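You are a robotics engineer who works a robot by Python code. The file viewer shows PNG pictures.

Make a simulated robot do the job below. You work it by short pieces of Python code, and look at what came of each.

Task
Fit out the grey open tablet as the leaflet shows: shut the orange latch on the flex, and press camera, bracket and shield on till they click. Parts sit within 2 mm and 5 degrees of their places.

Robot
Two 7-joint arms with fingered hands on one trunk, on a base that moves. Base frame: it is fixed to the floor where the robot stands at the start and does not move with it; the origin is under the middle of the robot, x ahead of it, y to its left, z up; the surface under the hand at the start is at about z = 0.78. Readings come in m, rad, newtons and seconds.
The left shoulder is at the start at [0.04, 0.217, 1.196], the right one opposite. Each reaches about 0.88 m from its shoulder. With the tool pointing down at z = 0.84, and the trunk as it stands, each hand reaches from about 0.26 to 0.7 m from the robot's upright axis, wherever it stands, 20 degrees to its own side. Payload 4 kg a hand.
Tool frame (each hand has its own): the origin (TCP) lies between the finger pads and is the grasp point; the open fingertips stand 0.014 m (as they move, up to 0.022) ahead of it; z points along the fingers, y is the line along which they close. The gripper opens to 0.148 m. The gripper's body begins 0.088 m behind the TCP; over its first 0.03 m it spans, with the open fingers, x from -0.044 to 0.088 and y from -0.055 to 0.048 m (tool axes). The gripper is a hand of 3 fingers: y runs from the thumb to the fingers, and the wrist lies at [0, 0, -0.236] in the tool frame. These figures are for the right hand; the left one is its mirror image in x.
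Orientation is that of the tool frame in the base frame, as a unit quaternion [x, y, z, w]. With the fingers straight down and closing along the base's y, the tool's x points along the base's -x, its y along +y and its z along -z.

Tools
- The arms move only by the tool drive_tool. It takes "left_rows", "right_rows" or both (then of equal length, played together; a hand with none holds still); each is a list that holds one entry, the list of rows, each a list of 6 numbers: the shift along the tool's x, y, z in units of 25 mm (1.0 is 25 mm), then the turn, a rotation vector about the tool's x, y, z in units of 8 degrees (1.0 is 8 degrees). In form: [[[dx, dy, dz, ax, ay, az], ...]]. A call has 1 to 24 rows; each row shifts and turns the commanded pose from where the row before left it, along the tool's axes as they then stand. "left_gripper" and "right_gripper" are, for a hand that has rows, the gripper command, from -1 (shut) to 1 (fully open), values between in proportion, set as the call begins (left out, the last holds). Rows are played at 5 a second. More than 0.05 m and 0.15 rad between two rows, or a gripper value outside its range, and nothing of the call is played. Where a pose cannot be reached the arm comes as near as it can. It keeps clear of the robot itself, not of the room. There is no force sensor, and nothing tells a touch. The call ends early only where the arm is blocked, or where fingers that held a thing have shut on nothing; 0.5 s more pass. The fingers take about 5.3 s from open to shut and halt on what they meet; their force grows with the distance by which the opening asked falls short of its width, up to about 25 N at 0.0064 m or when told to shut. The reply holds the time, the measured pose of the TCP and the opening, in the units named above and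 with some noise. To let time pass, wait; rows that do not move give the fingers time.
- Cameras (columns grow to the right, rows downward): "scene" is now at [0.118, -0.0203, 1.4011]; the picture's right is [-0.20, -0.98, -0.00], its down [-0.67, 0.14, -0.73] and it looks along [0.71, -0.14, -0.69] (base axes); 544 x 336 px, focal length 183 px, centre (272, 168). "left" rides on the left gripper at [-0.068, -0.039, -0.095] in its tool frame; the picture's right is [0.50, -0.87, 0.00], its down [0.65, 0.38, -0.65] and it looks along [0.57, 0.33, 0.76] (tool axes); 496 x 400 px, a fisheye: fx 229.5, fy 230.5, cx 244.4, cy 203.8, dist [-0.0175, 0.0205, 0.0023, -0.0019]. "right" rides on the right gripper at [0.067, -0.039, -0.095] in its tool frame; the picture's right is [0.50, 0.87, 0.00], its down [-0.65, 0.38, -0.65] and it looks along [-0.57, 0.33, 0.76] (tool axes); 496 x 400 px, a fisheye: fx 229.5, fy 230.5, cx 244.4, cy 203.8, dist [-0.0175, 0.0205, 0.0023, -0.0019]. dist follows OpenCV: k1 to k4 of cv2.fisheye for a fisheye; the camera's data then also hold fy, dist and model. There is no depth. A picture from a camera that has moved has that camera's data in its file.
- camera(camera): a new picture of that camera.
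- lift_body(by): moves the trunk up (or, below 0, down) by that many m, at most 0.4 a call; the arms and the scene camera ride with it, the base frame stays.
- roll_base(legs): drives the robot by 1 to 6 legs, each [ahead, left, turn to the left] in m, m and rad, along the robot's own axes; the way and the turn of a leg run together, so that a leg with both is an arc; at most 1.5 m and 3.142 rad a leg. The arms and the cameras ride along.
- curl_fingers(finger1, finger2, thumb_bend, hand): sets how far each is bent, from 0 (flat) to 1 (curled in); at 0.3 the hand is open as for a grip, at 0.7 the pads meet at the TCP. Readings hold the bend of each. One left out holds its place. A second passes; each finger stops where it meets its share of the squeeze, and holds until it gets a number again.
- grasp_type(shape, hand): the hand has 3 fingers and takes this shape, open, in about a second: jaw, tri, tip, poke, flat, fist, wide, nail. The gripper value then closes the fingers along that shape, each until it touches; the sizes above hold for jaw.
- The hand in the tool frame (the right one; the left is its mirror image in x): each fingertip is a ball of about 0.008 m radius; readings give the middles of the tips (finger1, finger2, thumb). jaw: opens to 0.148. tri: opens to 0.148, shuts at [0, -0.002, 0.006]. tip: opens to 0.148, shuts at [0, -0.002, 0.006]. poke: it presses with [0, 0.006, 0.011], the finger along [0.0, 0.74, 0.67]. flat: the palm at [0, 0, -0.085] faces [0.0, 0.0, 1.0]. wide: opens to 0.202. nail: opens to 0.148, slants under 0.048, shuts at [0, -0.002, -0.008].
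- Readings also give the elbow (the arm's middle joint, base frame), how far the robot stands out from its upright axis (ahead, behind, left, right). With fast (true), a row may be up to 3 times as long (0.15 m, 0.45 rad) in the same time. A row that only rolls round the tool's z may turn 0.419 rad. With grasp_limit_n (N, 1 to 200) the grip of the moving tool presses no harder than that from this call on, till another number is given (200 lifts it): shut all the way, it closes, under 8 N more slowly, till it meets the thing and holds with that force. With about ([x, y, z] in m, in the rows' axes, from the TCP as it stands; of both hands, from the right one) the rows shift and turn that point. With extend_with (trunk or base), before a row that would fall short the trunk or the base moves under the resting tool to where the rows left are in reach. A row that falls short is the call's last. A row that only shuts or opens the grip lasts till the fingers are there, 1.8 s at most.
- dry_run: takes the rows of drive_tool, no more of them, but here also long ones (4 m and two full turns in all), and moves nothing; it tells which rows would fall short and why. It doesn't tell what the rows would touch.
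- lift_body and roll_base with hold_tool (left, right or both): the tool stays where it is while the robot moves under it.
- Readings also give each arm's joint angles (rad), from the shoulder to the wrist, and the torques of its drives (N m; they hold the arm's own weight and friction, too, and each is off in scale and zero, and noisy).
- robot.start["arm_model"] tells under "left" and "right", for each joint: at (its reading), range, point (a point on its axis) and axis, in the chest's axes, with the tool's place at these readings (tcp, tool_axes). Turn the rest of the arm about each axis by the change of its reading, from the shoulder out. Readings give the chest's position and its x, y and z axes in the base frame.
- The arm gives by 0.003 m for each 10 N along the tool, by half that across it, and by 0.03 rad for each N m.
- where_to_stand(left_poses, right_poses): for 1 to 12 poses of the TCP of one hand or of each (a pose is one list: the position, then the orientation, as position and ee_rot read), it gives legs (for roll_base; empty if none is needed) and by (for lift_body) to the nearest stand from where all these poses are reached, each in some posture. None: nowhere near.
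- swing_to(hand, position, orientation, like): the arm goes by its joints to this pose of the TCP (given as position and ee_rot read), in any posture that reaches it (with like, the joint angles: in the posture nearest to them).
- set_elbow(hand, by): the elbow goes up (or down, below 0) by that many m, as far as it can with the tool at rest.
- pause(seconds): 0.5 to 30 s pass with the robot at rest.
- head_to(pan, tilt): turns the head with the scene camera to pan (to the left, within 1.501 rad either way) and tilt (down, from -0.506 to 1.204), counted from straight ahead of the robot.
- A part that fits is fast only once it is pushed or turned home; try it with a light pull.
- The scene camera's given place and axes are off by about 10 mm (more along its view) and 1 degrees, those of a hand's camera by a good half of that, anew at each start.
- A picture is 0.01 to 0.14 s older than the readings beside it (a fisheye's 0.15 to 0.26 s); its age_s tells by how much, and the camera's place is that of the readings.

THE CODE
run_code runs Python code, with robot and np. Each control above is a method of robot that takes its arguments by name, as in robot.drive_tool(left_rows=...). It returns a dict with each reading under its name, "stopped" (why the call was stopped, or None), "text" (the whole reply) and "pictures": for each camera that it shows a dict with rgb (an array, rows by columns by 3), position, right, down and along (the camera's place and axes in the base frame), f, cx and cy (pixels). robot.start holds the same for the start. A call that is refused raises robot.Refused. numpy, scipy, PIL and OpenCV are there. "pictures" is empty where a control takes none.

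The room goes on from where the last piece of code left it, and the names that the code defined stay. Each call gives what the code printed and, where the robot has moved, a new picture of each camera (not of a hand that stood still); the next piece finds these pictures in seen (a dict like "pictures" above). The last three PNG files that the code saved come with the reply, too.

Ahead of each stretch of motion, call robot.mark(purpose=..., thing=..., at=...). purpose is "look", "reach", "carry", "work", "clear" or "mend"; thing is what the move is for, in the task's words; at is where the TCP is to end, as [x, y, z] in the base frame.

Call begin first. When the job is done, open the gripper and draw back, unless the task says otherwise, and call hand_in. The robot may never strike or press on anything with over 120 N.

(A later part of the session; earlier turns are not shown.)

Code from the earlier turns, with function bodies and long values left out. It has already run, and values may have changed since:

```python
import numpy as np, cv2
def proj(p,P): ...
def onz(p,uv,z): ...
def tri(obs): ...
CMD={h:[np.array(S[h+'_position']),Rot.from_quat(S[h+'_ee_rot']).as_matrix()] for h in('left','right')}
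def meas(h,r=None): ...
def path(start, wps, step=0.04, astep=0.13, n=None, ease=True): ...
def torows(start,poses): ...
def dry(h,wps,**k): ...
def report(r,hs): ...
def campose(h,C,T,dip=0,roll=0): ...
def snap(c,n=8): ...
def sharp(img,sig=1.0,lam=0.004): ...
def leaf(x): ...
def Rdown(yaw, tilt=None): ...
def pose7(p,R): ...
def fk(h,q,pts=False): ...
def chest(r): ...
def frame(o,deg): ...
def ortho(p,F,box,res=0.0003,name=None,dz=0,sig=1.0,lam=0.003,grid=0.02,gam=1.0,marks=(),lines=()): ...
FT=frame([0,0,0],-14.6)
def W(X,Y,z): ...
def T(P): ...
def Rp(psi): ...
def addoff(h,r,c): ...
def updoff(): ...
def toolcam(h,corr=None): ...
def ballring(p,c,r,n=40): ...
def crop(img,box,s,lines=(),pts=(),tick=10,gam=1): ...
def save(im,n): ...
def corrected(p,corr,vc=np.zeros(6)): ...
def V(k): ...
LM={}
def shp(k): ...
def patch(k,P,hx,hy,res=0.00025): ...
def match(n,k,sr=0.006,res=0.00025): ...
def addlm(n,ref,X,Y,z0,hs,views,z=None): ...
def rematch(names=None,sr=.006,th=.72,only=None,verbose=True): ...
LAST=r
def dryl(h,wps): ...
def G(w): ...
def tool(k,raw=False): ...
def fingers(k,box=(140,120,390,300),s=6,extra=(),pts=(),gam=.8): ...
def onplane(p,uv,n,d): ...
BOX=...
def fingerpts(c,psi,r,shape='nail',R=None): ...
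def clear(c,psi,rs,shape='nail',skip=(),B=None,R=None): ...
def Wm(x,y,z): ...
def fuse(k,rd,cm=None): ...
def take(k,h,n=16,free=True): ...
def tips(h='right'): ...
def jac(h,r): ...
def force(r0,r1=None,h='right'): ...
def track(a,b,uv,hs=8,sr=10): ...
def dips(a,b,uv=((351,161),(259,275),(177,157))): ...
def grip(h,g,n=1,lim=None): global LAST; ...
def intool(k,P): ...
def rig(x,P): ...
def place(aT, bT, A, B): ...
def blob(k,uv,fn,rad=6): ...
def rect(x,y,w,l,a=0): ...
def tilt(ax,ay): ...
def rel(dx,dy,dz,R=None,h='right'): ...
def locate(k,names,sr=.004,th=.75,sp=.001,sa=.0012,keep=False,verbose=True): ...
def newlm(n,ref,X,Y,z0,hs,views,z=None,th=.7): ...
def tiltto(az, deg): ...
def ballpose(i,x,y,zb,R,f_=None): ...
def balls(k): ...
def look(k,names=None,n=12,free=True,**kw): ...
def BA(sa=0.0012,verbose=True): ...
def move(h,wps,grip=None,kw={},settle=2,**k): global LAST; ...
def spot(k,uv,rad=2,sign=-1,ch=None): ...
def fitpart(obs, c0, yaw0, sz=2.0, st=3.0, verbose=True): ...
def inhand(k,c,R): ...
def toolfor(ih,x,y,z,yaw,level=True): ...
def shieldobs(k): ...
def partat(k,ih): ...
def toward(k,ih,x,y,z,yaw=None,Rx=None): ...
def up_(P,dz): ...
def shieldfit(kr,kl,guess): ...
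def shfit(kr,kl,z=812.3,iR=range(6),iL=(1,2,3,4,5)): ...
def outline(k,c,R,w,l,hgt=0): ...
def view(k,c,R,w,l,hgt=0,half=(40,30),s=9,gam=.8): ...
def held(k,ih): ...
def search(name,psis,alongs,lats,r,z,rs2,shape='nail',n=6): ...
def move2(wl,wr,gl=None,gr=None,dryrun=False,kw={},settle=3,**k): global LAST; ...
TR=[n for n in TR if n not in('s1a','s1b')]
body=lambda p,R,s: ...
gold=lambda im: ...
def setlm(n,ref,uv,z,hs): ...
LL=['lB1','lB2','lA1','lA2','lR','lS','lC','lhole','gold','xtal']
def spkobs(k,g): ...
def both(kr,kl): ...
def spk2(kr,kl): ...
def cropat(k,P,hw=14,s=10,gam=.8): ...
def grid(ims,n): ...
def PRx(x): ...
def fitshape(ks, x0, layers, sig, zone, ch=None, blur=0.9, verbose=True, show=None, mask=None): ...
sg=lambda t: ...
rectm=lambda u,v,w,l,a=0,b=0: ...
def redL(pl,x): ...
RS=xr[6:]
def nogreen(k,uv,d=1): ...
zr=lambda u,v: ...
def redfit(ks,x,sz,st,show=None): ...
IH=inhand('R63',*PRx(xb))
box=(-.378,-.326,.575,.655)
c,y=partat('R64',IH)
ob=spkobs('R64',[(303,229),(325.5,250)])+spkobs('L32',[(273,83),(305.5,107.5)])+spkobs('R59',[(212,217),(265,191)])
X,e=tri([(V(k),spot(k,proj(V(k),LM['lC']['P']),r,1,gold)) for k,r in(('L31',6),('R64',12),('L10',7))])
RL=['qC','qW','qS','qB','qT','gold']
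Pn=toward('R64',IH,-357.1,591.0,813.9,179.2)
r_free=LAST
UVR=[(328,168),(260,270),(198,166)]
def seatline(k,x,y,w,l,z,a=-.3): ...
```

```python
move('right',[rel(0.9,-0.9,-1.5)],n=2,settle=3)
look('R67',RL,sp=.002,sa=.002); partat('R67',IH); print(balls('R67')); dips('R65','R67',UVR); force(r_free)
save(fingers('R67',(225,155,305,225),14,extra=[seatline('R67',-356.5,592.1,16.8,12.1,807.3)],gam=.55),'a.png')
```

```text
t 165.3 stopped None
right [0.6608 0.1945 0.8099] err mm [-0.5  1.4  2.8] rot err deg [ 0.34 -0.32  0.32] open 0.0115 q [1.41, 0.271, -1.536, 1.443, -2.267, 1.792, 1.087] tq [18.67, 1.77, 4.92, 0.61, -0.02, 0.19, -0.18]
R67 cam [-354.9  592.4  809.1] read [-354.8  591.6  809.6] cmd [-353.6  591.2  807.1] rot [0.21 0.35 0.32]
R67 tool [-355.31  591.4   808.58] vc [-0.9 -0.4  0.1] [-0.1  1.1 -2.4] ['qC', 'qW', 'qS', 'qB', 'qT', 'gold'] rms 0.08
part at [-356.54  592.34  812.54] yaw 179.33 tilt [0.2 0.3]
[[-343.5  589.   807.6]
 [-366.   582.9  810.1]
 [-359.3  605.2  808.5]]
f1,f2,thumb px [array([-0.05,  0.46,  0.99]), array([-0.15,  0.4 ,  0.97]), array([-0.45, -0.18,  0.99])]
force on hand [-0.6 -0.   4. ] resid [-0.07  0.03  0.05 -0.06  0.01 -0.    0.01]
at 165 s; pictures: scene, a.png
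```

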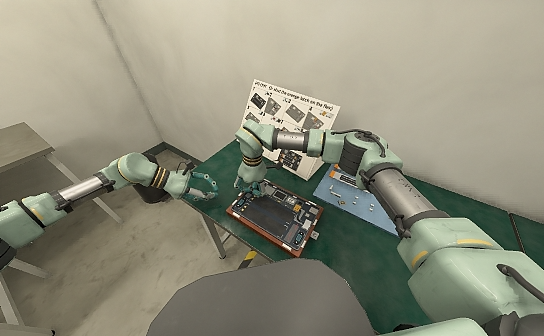

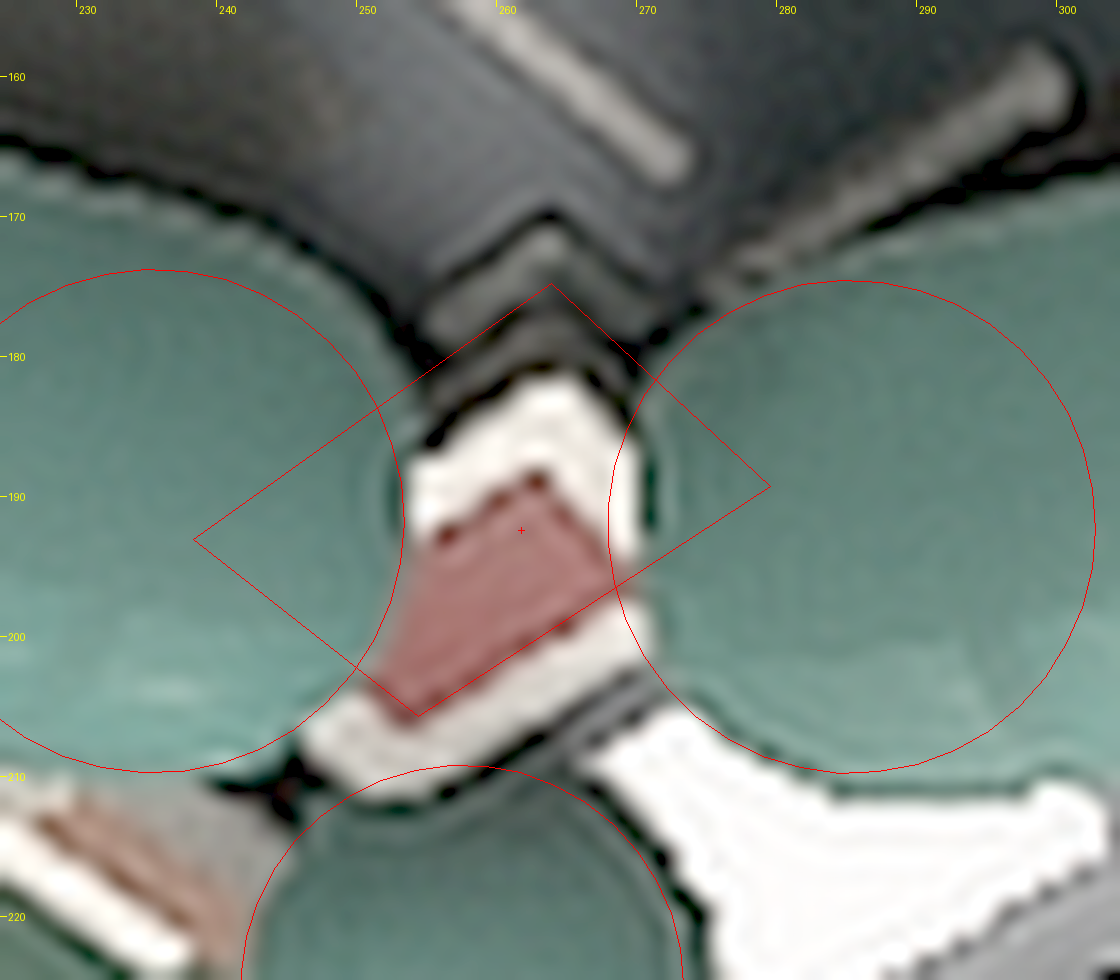

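```python
robot.mark(purpose='clear',thing='red part',at=[float(x) for x in CMD['right'][0]+[0,0,.02]])
move('right',[rel(0,0,0.8)],grip=G(0.021),n=2,settle=2); tips()
look('R68',RL,sp=.002,sa=.002); force(r_free)
xb=redfit(['R68'],[-356.5,592,809.6,0,0,179.7],.01,.01,'b.png'); xb=redfit(['R68'],[-356.5,592,809.6,0,0,179.7],3,5)
save(fingers('R68',(225,155,305,225),14,extra=[seatline('R68',-356.5,592.1,16.8,12.1,807.3)],gam=.55),'a.png')
```

```text
t 167.1 stopped None
right [0.6607 0.1944 0.8099] err mm [-0.6  1.3  2. ] rot err deg [ 0.25 -0.23  0.24] open 0.0213 q [1.412, 0.271, -1.536, 1.442, -2.265, 1.794, 1.086] tq [20.28, 0.62, 5.94, 0.71, -0.03, -0.07, -0.19]
tips r [17.6 19.  18.5] z [-8.1 -8.6 -8.2] bend [0.71, 0.7, 0.57] open 0.0213
R68 cam [-354.7  592.3  809. ] read [-354.7  591.6  809.6] cmd [-353.6  591.2  807.9] rot [0.2  0.22 0.32]
R68 tool [-355.05  591.33  808.42] vc [-0.7 -0.4 -0.4] [-0.2  1.7 -2.9] ['qC', 'qW', 'qS', 'qB', 'qT', 'gold'] rms 0.11
force on hand [0.8 0.6 1.6] resid [ 0.16 -0.38 -0.07 -0.17 -0.01  0.03  0.  ]
fit [-356.7   592.16  809.6    -0.     -0.    177.43   10.86    6.6    15.8    11.07] rms 17.8
fit [-347.58  603.27  822.38   14.13   -1.39  174.16   10.86    6.6    15.8    11.07] rms 44.0
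at 167 s; pictures: scene, right, b.png, a.png
```

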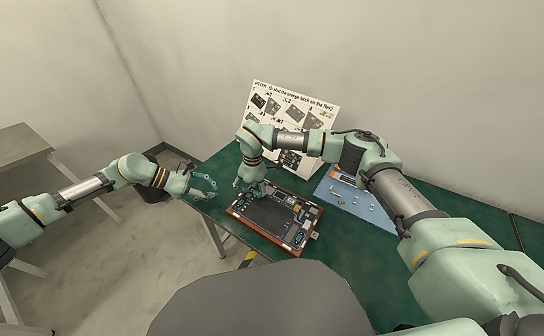

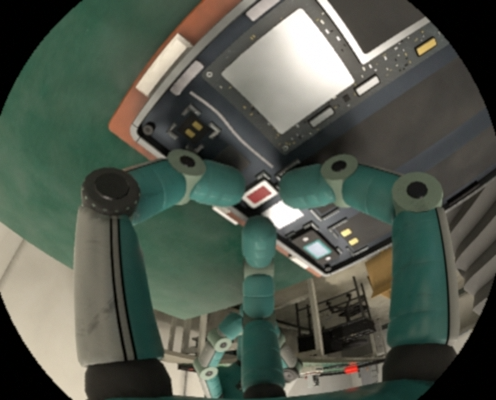

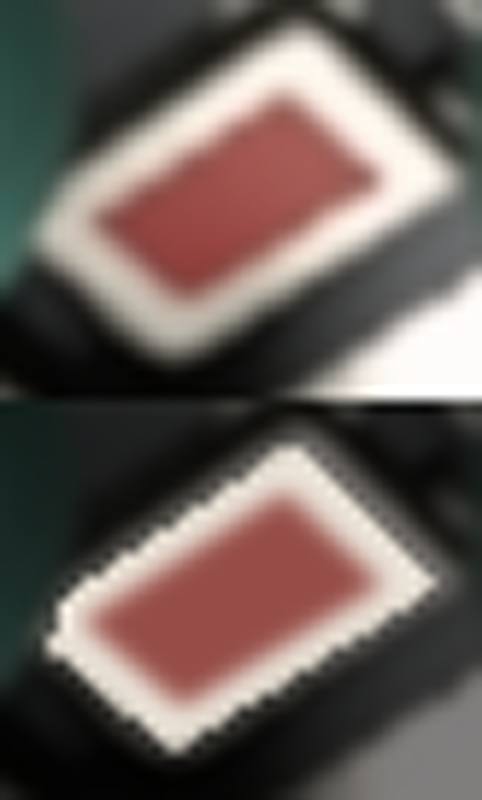

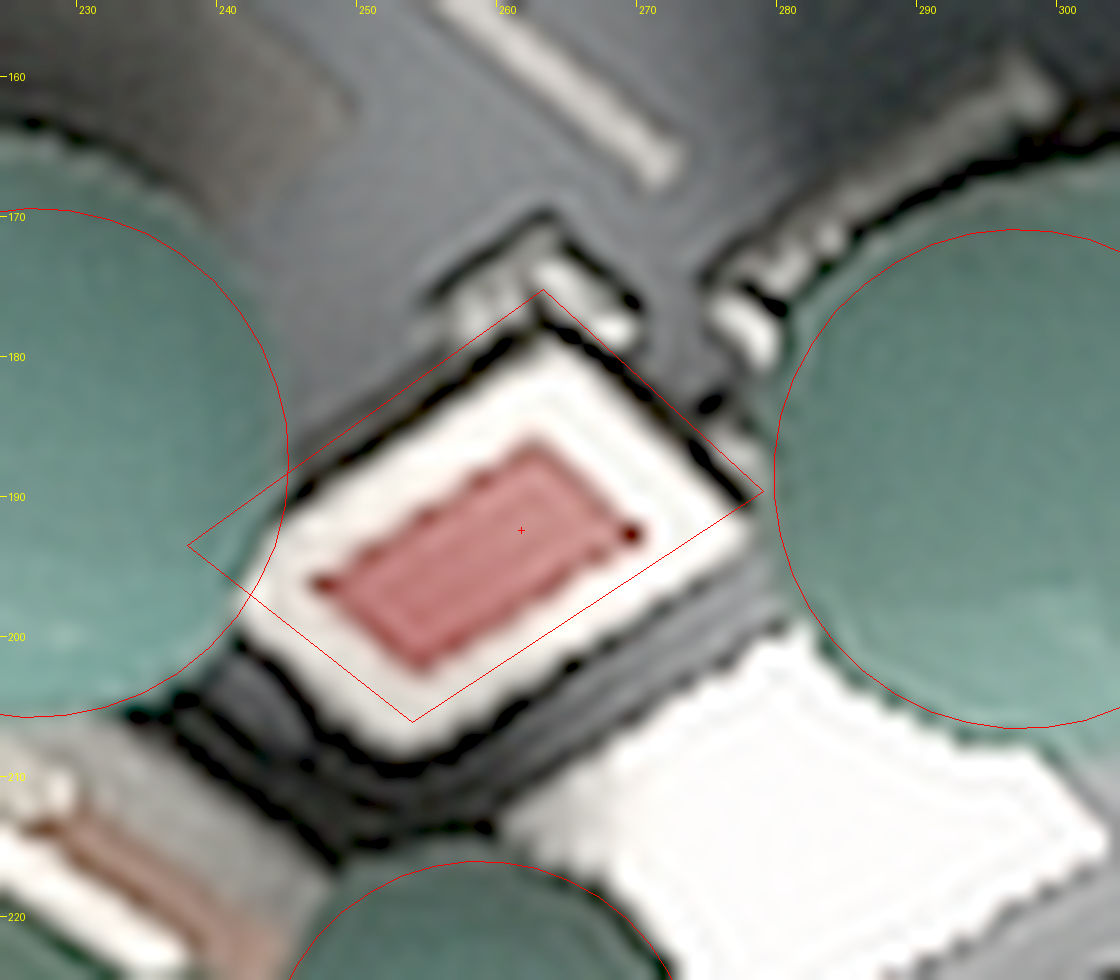

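```python
def camL(pl,x):
    # pose at the body's top; x6,x7 sides, x8 body height, x9 ring radius, x10 ring height, x11 lens radius, x12 ring offset in v
    u,v=pl(x); top=rectm(u,v,x[6],x[7]); sil=np.max([rectm(*pl(x,-x[8]*t),x[6],x[7]) for t in np.linspace(0,1,7)],0)
    circ=lambda uv,r:sg(r-np.hypot(uv[0],uv[1]-x[12]))
    cs=np.max([circ(pl(x,x[10]*t),x[9]) for t in np.linspace(0,1,4)],0); ct=circ(pl(x,x[10]),x[9]); le=circ(pl(x,x[10]+.2),x[11])
    return [np.maximum(sil,cs),top*(1-cs),cs,ct,le]
zc=lambda u,v:(abs(u)<10.5)&(v<11)&(v>-16)
xc=fitshape(['R4','R52','R53','R54'],[63,941.5,786.7,0,0,0,13,13,3.8,5.5,1.5,3.3,0],camL,[3,3,1,.01,.01,10,2,2,2,2,2,2,1],zc,show='a.png')
BOX.pop('red',None); BOX['cam']=(xc[0],xc[1],13,13,xc[5],786.9)
ims=[ortho(V(k),FT,(.03,.11,.89,.975),.00018,None,dz=z-FT[0][2],grid=.01,lines=[rect(*BOX[n][:5]) for n in('cam','b1','b2','rimF')]) for k,z in(('R4',.7872),('R4',.791),('R54',.7872))]
save(np.hstack(ims),'b.png')
```

```text
fit [ 64.28 942.92 787.64   0.    -0.     0.77  12.78  12.94   4.42   4.54   1.25   3.63  -0.31] rms 9.5
at 167 s; pictures: a.png, b.png
```

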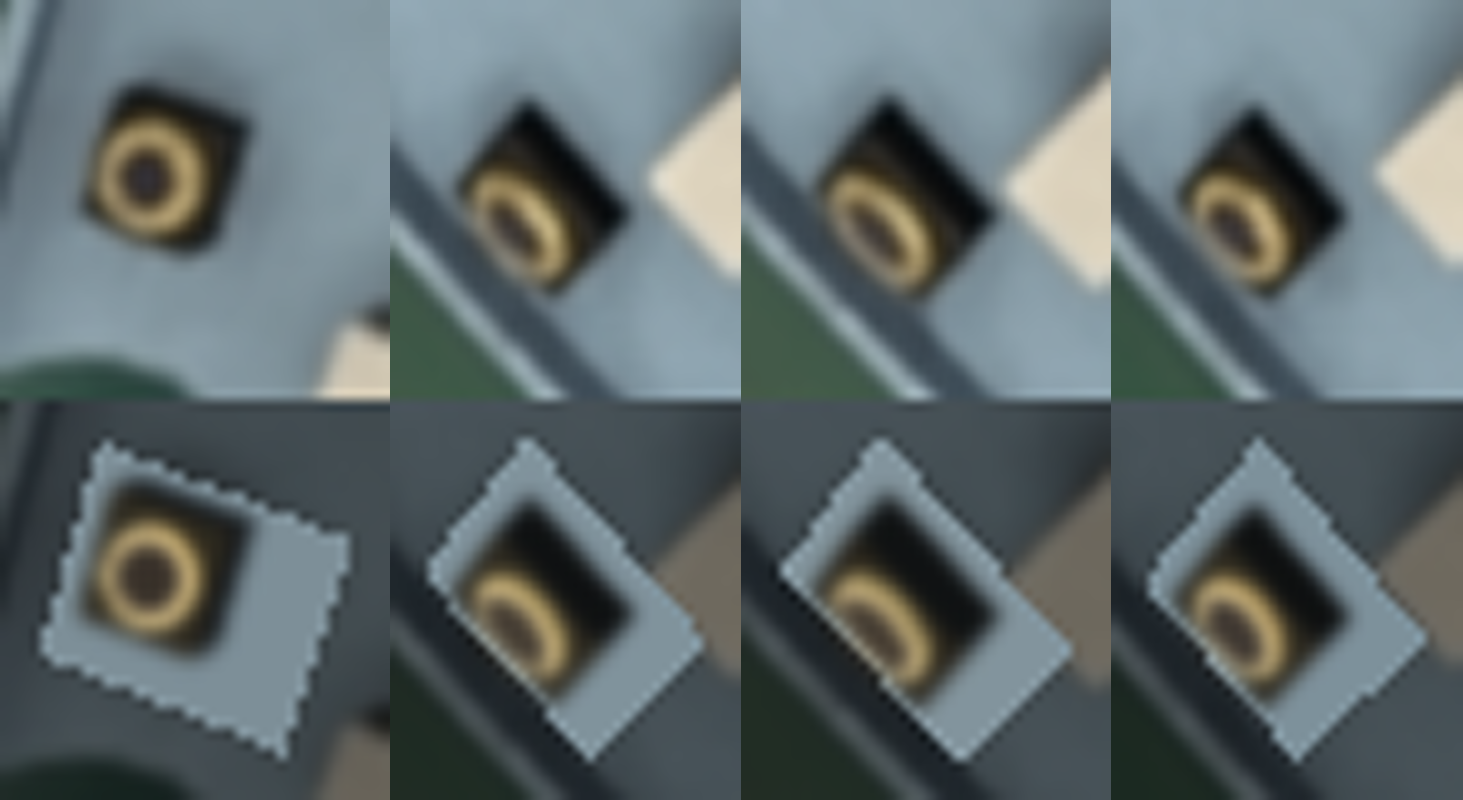

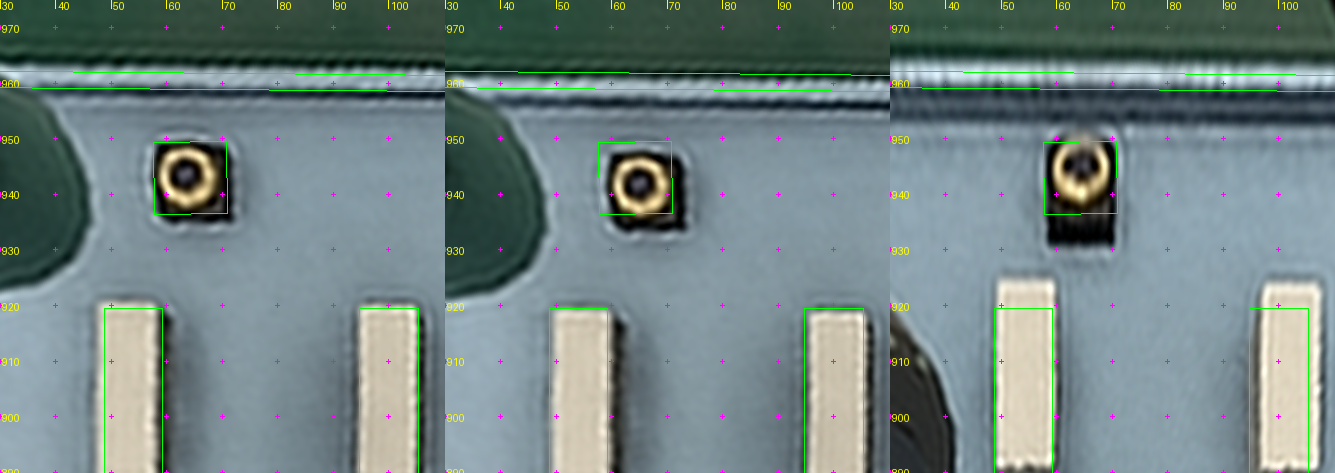

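```python
BOX['rimF']=(-7.,961.3,320,3,-.5,787.2); BOX['rimL']=(-167,839.5,3,250,-.5,787.2); BOX['cam']=(64.2,942.7,12.5,12.5,.5,787.3)
TBOX={'wallL':(-371.3,575,3.4,170,-.3,811),'wallF':(-247,657.5,255,3.4,-.3,811),'wallN':(-247,491.3,255,3.4,-.3,811),'cable':(-342.5,622,2,50,0,807),'ant':(-338,652.7,16.5,4.5,0,808.8),'boss':(-367,651.7,5,5,0,807.5),'can':(-308,627,41,35,0,809.6),'pcb':(-250,625,168,50,0,807.3)}
def zmin(c,psi,R,rs,B,skip=()):
    lo,hi=c[2]-6,c[2]+12
    for i in range(9):
        z=(lo+hi)/2
        if clear([c[0],c[1],z],psi,rs,B=B,R=R,skip=skip)[0][1]>0: hi=z
        else: lo=z
    return round(hi-c[2],1),clear([c[0],c[1],hi],psi,rs,B=B,R=R,skip=skip)[0][0]
for psi in range(20,140,8):
    o=[]
    for tl in(0,5):
        R=tiltto(-30,tl)@Rp(psi); o+=[zmin([64.2,942.7,782.9],psi,R,[13.5,17],BOX,['cam']),zmin([-354.4,636.1,805.3],psi,R,[13.5],TBOX)]
    print(psi,o)
print('red check',zmin([-355.3,591.4,805.3],106.7,CMD['right'][1],[13.5],TBOX))
```

```text
20 [(6.2, 'b1'), (4.5, 'wallL'), (6.9, 'b1'), (2.9, 'wallL')]
28 [(5.2, 'b1'), (5.0, 'wallL'), (5.8, 'b1'), (3.5, 'wallL')]
36 [(1.9, 'b1'), (5.4, 'wallL'), (2.5, 'rimF'), (4.0, 'wallL')]
44 [(3.0, 'rimF'), (5.5, 'wallL'), (3.4, 'rimF'), (4.2, 'wallL')]
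52 [(3.8, 'rimF'), (5.6, 'wallL'), (3.9, 'rimF'), (4.4, 'wallL')]
60 [(4.2, 'rimF'), (5.6, 'wallL'), (4.1, 'rimF'), (4.5, 'wallL')]
68 [(4.3, 'rimF'), (5.6, 'wallL'), (4.1, 'rimF'), (4.6, 'wallL')]
76 [(4.4, 'rimF'), (5.5, 'wallL'), (4.0, 'b2'), (4.5, 'wallL')]
84 [(4.4, 'rimF'), (5.4, 'wallL'), (4.7, 'b2'), (4.4, 'wallL')]
92 [(4.4, 'rimF'), (5.0, 'wallL'), (3.6, 'rimF'), (4.1, 'wallL')]
100 [(4.4, 'rimF'), (4.5, 'wallL'), (3.5, 'rimF'), (3.7, 'wallL')]
108 [(4.4, 'rimF'), (3.7, 'wallL'), (3.9, 'b1'), (3.1, 'wallL')]
116 [(5.0, 'b1'), (3.2, 'wallF'), (5.1, 'b1'), (2.8, 'cable')]
124 [(5.7, 'b1'), (2.7, 'wallL'), (6.1, 'b1'), (2.7, 'cable')]
132 [(6.1, 'b1'), (3.8, 'wallL'), (6.7, 'b1'), (2.6, 'cable')]
red check (3.2, 'wallL')
at 167 s; pictures: none, as the robot has not moved
```

```python
out=[]
for psi in(32,34,36,38,40):
  for az,tl in[(0,0),(-90,2),(-130,2),(-45,2)]:
    R=tiltto(az,tl)@Rp(psi); z,n=zmin([64.4,943.3,782.9],psi,R,[13.5,16.3],BOX,['cam']); nz=[round(z+T(R@np.r_[np.array(d)*8.5,0])[2],1) for d in([.866,.5],[-.866,.5],[0,-1])]
    print(psi,az,tl,z,n,nz,clear([64.4,943.3,782.9+z],psi,[16.3],R=R,B={'cam':BOX['cam']}))
Rc=Rp(37)
wps=[rel(0,0,24),(Wm(-190,660,850),Rp(85)),(Wm(-30,790,850),Rp(55)),(Wm(56,930,822),Rc),(Wm(64.3,943,806),Rc),(Wm(64.3,943.3,797),Rc)]
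dry('right',wps,n=20);
```

```text
32 0 0 3.4 b1 [np.float64(3.4), np.float64(3.4), np.float64(3.4)] [('cam', 2.7)]
32 -90 2 4.3 b1 [np.float64(4.0), np.float64(4.4), np.float64(4.5)] [('cam', 3.5)]
32 -130 2 4.3 b1 [np.float64(4.1), np.float64(4.2), np.float64(4.6)] [('cam', 3.4)]
32 -45 2 3.8 b1 [np.float64(3.6), np.float64(4.1), np.float64(3.7)] [('cam', 3.2)]
34 0 0 2.4 b1 [np.float64(2.4), np.float64(2.4), np.float64(2.4)] [('cam', 2.2)]
34 -90 2 3.4 b1 [np.float64(3.1), np.float64(3.5), np.float64(3.6)] [('cam', 2.9)]
34 -130 2 3.4 b1 [np.float64(3.2), np.float64(3.3), np.float64(3.7)] [('cam', 2.9)]
34 -45 2 2.8 b1 [np.float64(2.6), np.float64(3.1), np.float64(2.7)] [('cam', 2.5)]
36 0 0 2.1 rimF [np.float64(2.1), np.float64(2.1), np.float64(2.1)] [('cam', 2.0)]
36 -90 2 1.9 b1 [np.float64(1.6), np.float64(2.0), np.float64(2.1)] [('cam', 1.9)]
36 -130 2 2.2 b1 [np.float64(2.0), np.float64(2.1), np.float64(2.5)] [('cam', 2.1)]
36 -45 2 2.0 rimF [np.float64(1.8), np.float64(2.3), np.float64(2.0)] [('cam', 1.9)]
38 0 0 2.3 rimF [np.float64(2.3), np.float64(2.3), np.float64(2.3)] [('cam', 2.0)]
38 -90 2 1.8 rimF [np.float64(1.5), np.float64(1.9), np.float64(2.0)] [('cam', 1.8)]
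38 -130 2 1.6 rimF [np.float64(1.4), np.float64(1.5), np.float64(1.9)] [('cam', 1.7)]
38 -45 2 2.3 rimF [np.float64(2.1), np.float64(2.6), np.float64(2.3)] [('cam', 2.0)]
40 0 0 2.6 rimF [np.float64(2.6), np.float64(2.6), np.float64(2.6)] [('cam', 2.2)]
40 -90 2 2.0 rimF [np.float64(1.7), np.float64(2.1), np.float64(2.2)] [('cam', 1.9)]
40 -130 2 1.8 rimF [np.float64(1.6), np.float64(1.7), np.float64(2.1)] [('cam', 1.8)]
40 -45 2 2.5 rimF [np.float64(2.3), np.float64(2.8), np.float64(2.5)] [('cam', 2.1)]
every row is in reach
right fingertips at the last pose, as now bent (base frame): [[0.879, -0.297, 0.804], [0.908, -0.284, 0.806], [0.903, -0.317, 0.804]]
at 167 s; pictures: scene
```

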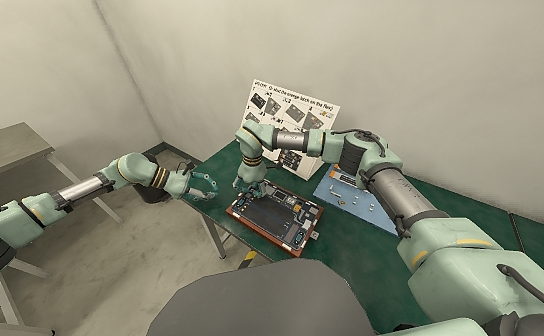

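```python
s=robot.camera(camera='scene')['pictures']['scene']
save(crop(s['rgb'],(120,60,544,336),3),'a.png')
ortho(V('R3'),FT,(-.20,.25,.88,1.15),.0005,'b.png',dz=0.780-FT[0][2],grid=.04);
for uv in[(325,147),(400,173),(480,203)]: print(T(onz(s,np.array(uv,float),.78))*1e3)
for uv in[(163,146),(200,166),(145,160)]: print(T(onz(s,np.array(uv,float),.0))*1e3)
```

```text
[-238.4686 1034.3807  780.    ]
[  92.2457 1029.7279  780.    ]
[ 351.5391 1013.186   780.    ]
[-2132.2132  1090.9274     0.    ]
[-1481.3994  1083.4039     0.    ]
[-2067.9245   826.8533     0.    ]
at 167 s; pictures: a.png, b.png
```

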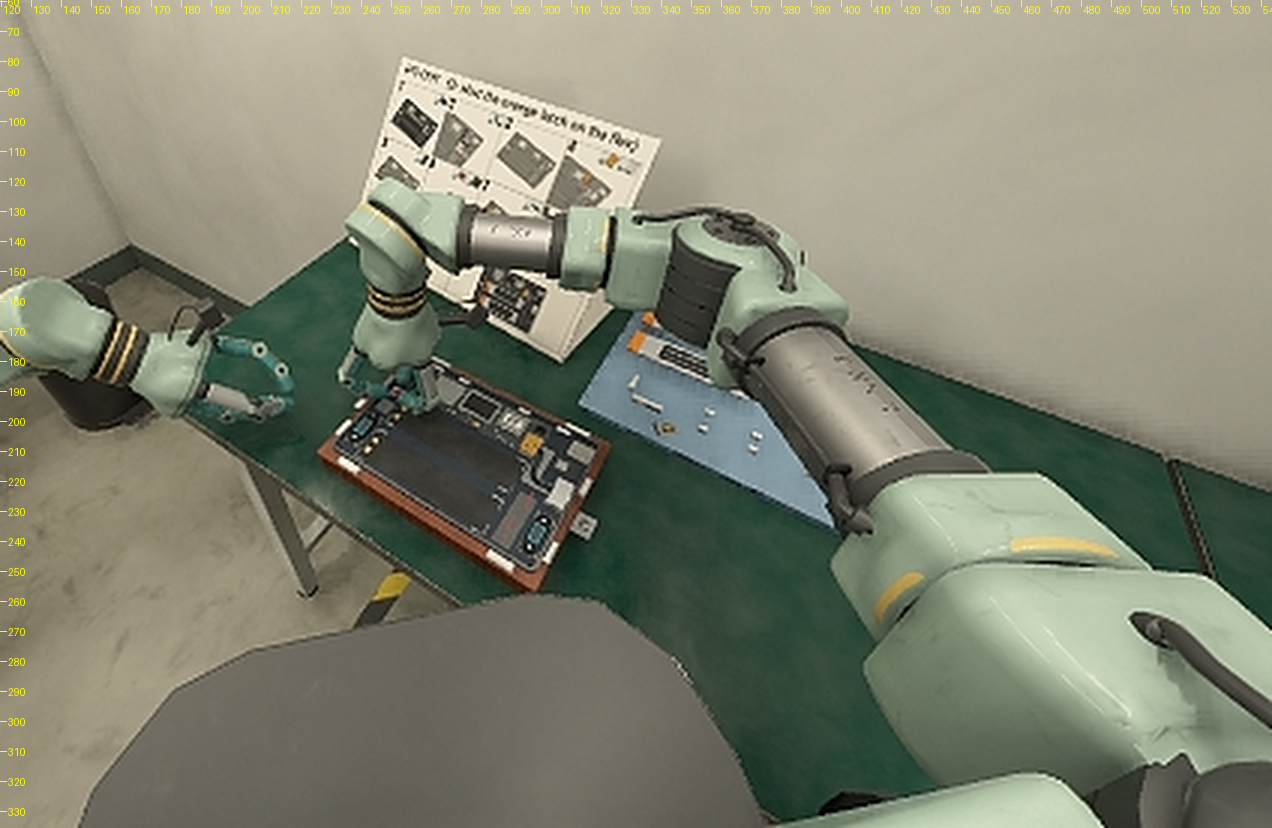

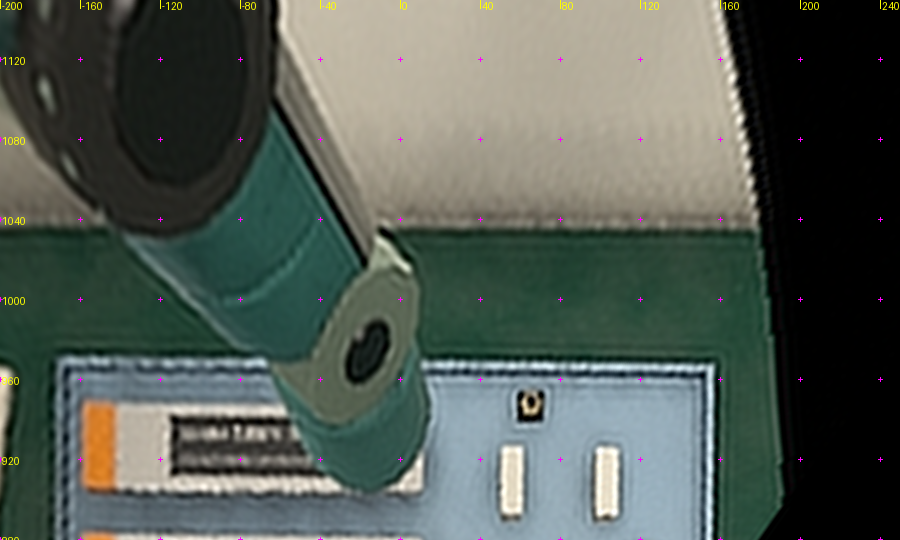

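```python
Rc=tiltto(-75,2.5)@Rp(37.5)
wps=[rel(0,0,24),(Wm(-190,660,850),Rp(85)),(Wm(-30,790,850),Rp(55)),(Wm(56,930,822),Rc),(Wm(64.3,943,806),Rc),(Wm(64.3,943.3,797),Rc)]
robot.mark(purpose='reach',thing='camera',at=[float(x) for x in Wm(64.3,943.3,785)])
move('right',wps,n=20,settle=4); r_free=LAST
look('R69',TR,sp=.002,sa=.002); take('L33','left'); locate('L33',LL,sp=.002,sa=.002); print(balls('R69'))
save(fingers('R69'),'a.png')
save(np.hstack([ortho(V('R69'),FT,(.025,.105,.89,.98),.00012,None,dz=z-FT[0][2],grid=.01,gam=.7,lines=[rect(*BOX[n][:5]) for n in('cam','b1','b2','rimF')]) for z in(.7873,.791)]),'b.png')
xb=fitshape(['R68','L33'],np.r_[-356.7,592.1,809.6,0,0,177.5,RS],redL,[3,3,2,3,3,10]+[.001]*4,lambda u,v:(abs(u)<9)&(abs(v)<6.6),mask=nogreen,show='c.png')
```

```text
t 172.9 stopped None
right [ 0.8988 -0.2982  0.7971] err mm [2.2 1.8 0.1] rot err deg [ 0.14 -0.04  0.31] open 0.0211 q [1.292, 1.134, -1.398, 1.133, -2.173, 1.684, 1.159] tq [14.83, 5.27, 5.52, -0.08, -0.08, 0.08, -0.21]
R69 cam [ 61.8 945.  796.3] read [ 62.  946.1 796.8] cmd [ 64.3 943.3 797. ] rot [-0.08  0.11  0.2 ]
R69 tool [ 63.23 945.4  796.18] vc [ 0.3  0.7 -0.5] [-1.5 -1.2  0.4] ['t_blk', 't_b2', 't_chip'] rms 0.17
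L33 cam [-449.4  494.4  832.4] read [-451.4  495.7  832.7] cmd [-448.3  493.3  834.8] rot [-0.26  0.07 -0.29]
L33 tool [-450.27  496.4   833.45] vc [-0.   1.4  0.9] [ 0.2 -0.4  1.6] ['lB1', 'lB2', 'lA1', 'lA2', 'lC', 'lhole', 'gold', 'xtal'] rms 0.07
[[ 65.8 927.5 795.8]
 [ 46.9 951.6 797.1]
 [ 77.8 956.6 796.7]]
fit [-356.45  592.06  809.49   -0.52    0.04  177.08   10.86    6.6    15.8    11.07] rms 17.4
at 173 s; pictures: scene, right, a.png, b.png, c.png
```

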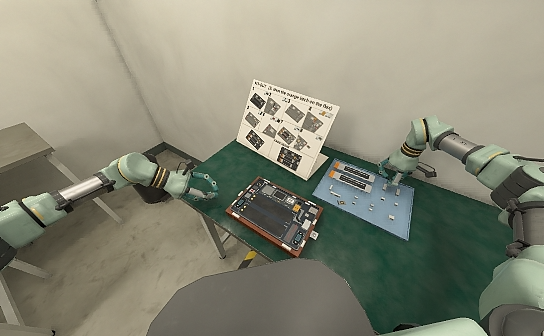

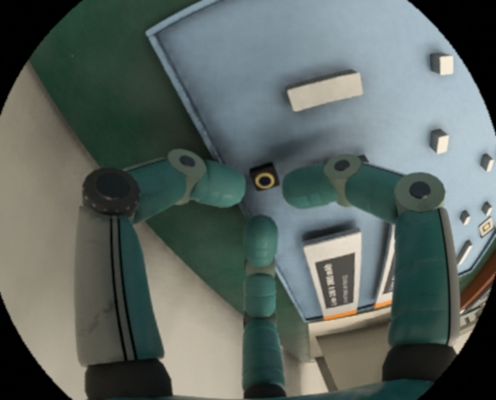

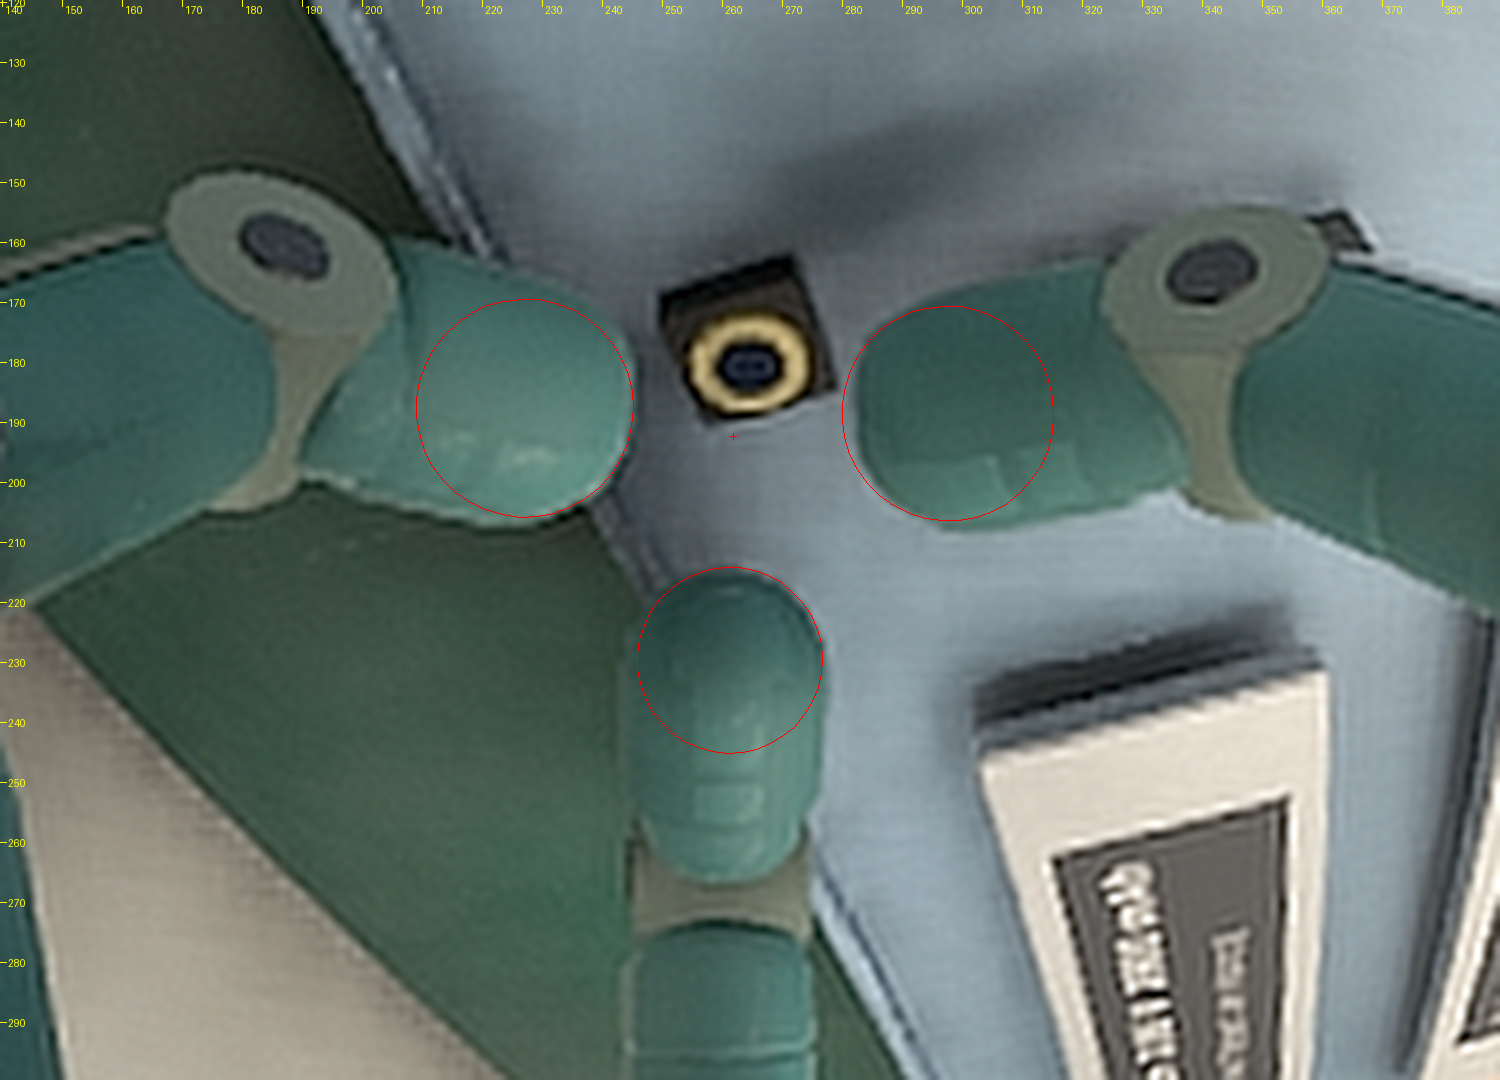

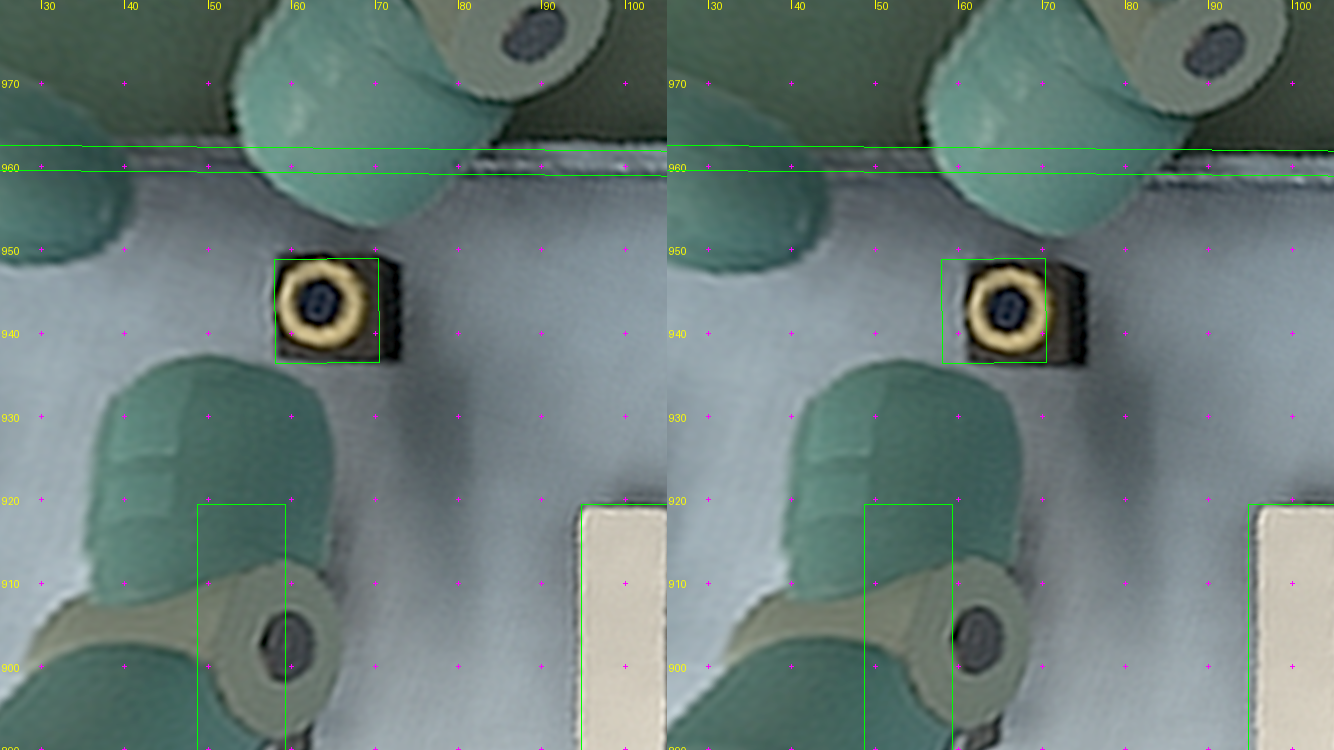

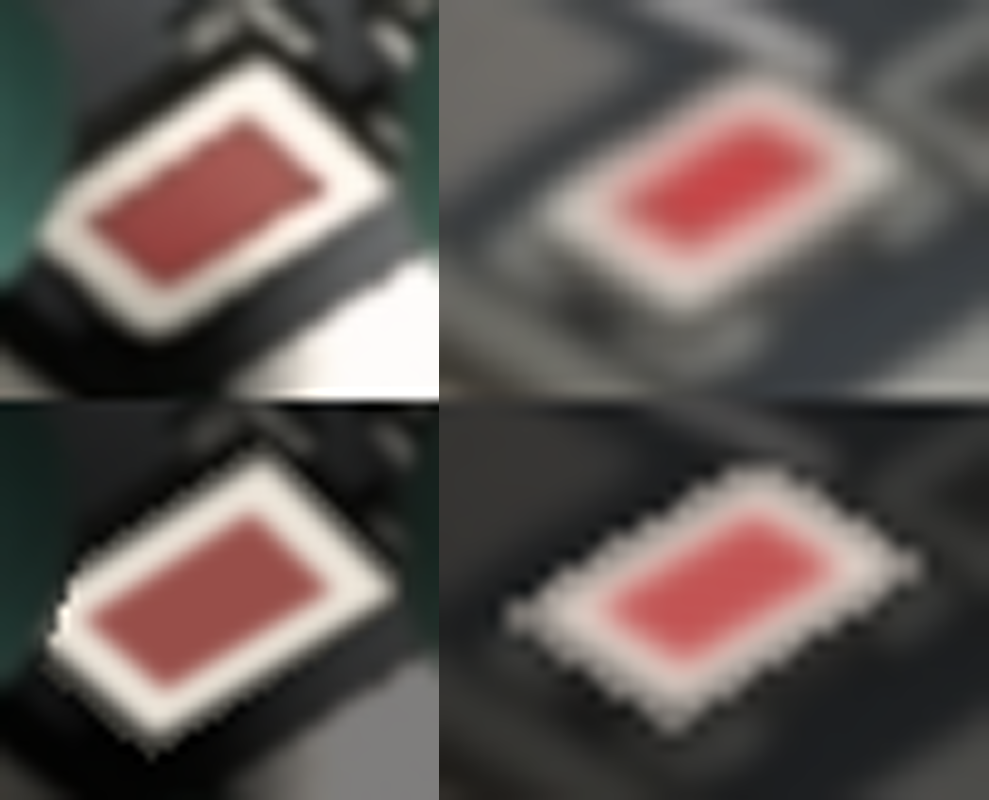

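```python
xc=fitshape(['R69','R4','R54'],[64.2,942.9,787.3,0,0,0,12.3,12.3,4.3,5.3,1.4,2.8,0],camL,[3,3,1,.01,.01,10,2,2,2,2,2,2,.01],lambda u,v:(abs(u)<11)&(v<9)&(v>-13),mask=nogreen,show='c.png')
CS=xc[6:]
addlm('t_b2b','R69',100,903,.791,(8,19),[]); addlm('t_bt2','R69',0,918,.7955,(15,23),[])
move('right',[rel(0.6,-0.9,-11.7)],grip=G(0.0175),n=4,settle=3); tips()
TRc=['t_blk','t_b2b','t_bt2','t_chip']
look('R70',TRc,sp=.002,sa=.002); print(balls('R70')); force(r_free)
zc=lambda u,v:(abs(u)<8)&(abs(v)<8)
def camfit(ks,x,sz,st,show=None,zone=None): return fitshape(ks,np.r_[x,CS],camL,[3,3,sz,st,st,10]+[.001]*7,zone or zc,mask=nogreen,show=show)[:6]
camfit(['R70'],xc[:6],.01,.01)
save(fingers('R70',(200,150,330,250),9),'a.png')
```

```text
fit [ 64.23 943.66 787.01   0.    -0.     0.6   12.65  13.03   4.54   4.84   1.47   3.27  -0.27] rms 12.3
t 174.7 stopped None
right [ 0.8959 -0.2987  0.7862] err mm [0.3 1.7 0.9] rot err deg [ 0.14 -0.04  0.31] open 0.0165 q [1.264, 1.133, -1.391, 1.127, -2.162, 1.656, 1.168] tq [14.33, 5.86, 5.36, -0.13, -0.42, -0.25, -0.16]
tips r [16.  15.7 15.7] z [-8.1 -8.9 -7.8] bend [0.71, 0.71, 0.59] open 0.0165
R70 cam [ 62.8 943.1 785.6] read [ 63.2 943.5 785.9] cmd [ 64.9 942.4 785.3] rot [-0.22  0.03  0.3 ]
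R70 tool [ 64.49 944.22 785.71] vc [0.7 1.  0.1] [-1.1 -2.1 -1.1] ['t_blk', 't_b2b', 't_bt2', 't_chip'] rms 0.15
[[ 67.1 928.1 785.1]
 [ 50.1 949.8 787. ]
 [ 76.9 953.6 785.8]]
force on hand [-0.3 -1.7  1.3] resid [-0.21  0.33  0.05  0.36 -0.03 -0.03  0.05]
fit [ 64.22 943.68 787.01   0.    -0.    -0.95  12.65  13.03   4.54   4.84   1.47   3.26  -0.27] rms 13.0
at 175 s; pictures: scene, right, c.png, a.png
```

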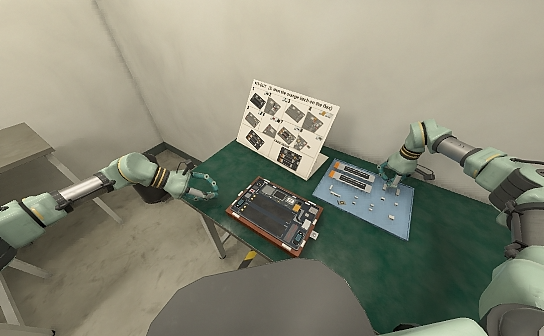

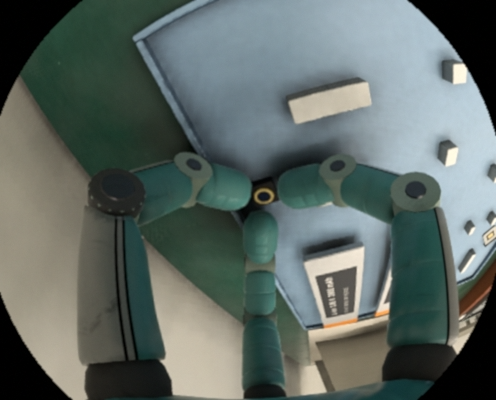

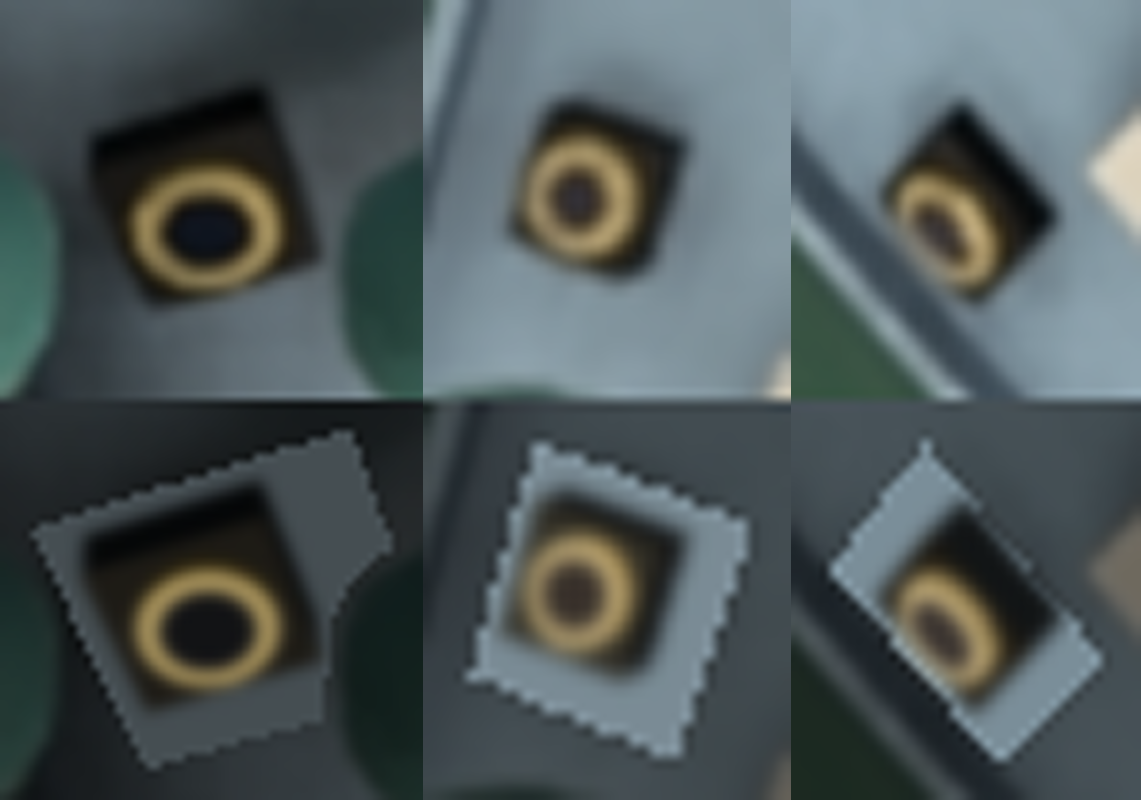

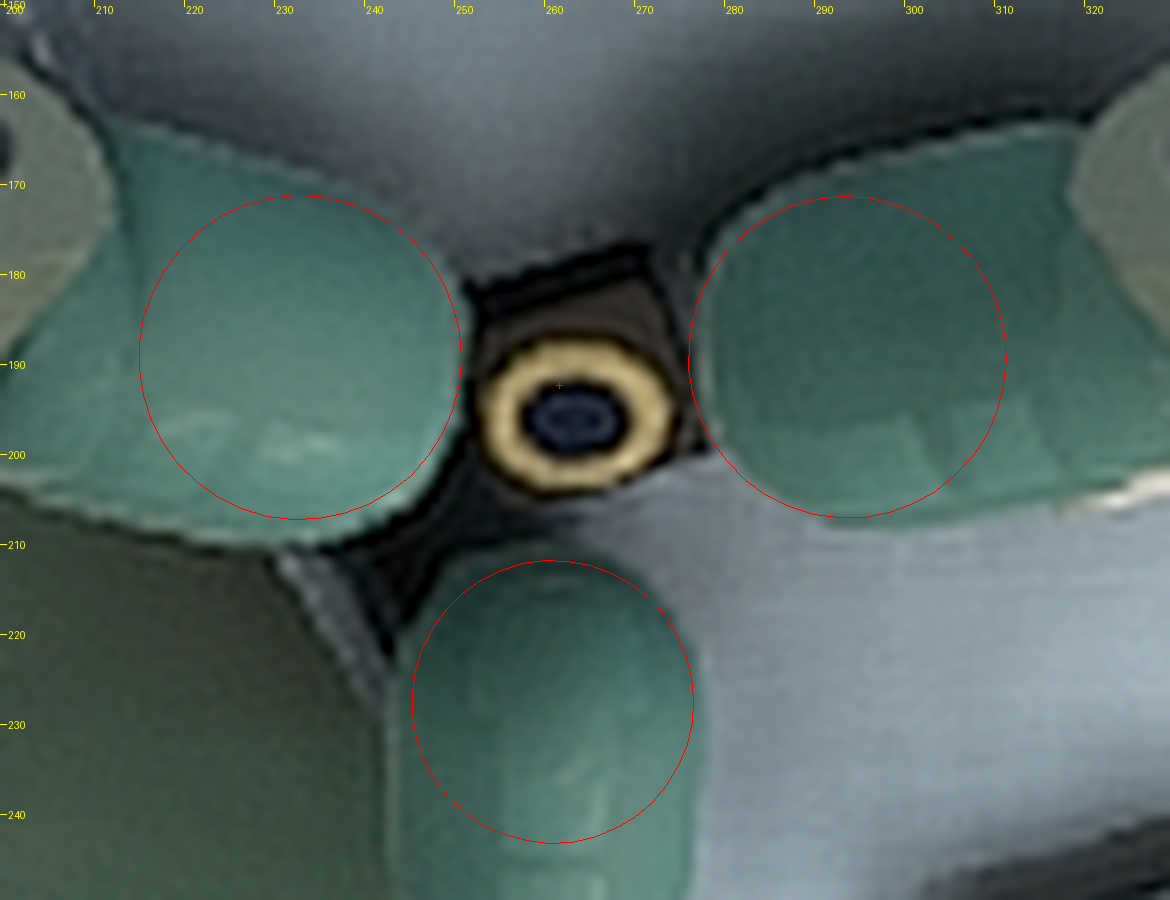

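```python
move('right',[rel(0.1,-1.1,-1.4,tiltto(-130,1.2))],n=2,settle=2)
look('R71',TRc,sp=.002,sa=.002); print(balls('R71')); force(r_free); dips('R70','R71',[(338,166),(260,278),(194,166)])
camfit(['R71'],xc[:6],.01,.01)
save(fingers('R71',(200,150,330,250),9),'a.png')
```

```text
t 175.6 stopped None
right [ 0.8946 -0.2987  0.785 ] err mm [0.1 1.5 1.1] rot err deg [0.17 0.12 0.4 ] open 0.0175 q [1.258, 1.143, -1.393, 1.168, -2.183, 1.644, 1.206] tq [13.39, 6.59, 4.85, 0.32, -0.16, 0.09, -0.12]
R71 cam [ 63.2 941.4 785.5] read [ 63.6 942.2 784.7] cmd [ 65.  941.3 783.9] rot [0.1  0.15 0.39]
R71 tool [ 64.8  942.47 784.96] vc [0.8 0.8 0.2] [ 1.6  0.4 -2.7] ['t_blk', 't_b2b', 't_bt2', 't_chip'] rms 0.14
[[ 67.3 926.2 784.1]
 [ 50.3 947.9 786.2]
 [ 78.6 952.  785.5]]
force on hand [-0.9  0.2  1.7] resid [-0.4   0.96  0.04  0.64  0.02 -0.1   0.09]
f1,f2,thumb px [array([-0.56,  0.05,  0.99]), array([-0.06, -0.  ,  0.99]), array([-2.64, -1.34,  0.97])]
fit [ 64.11 943.79 787.01   0.    -0.    -7.7   12.65  13.03   4.54   4.84   1.47   3.26  -0.27] rms 12.6
at 176 s; pictures: scene, a.png
```

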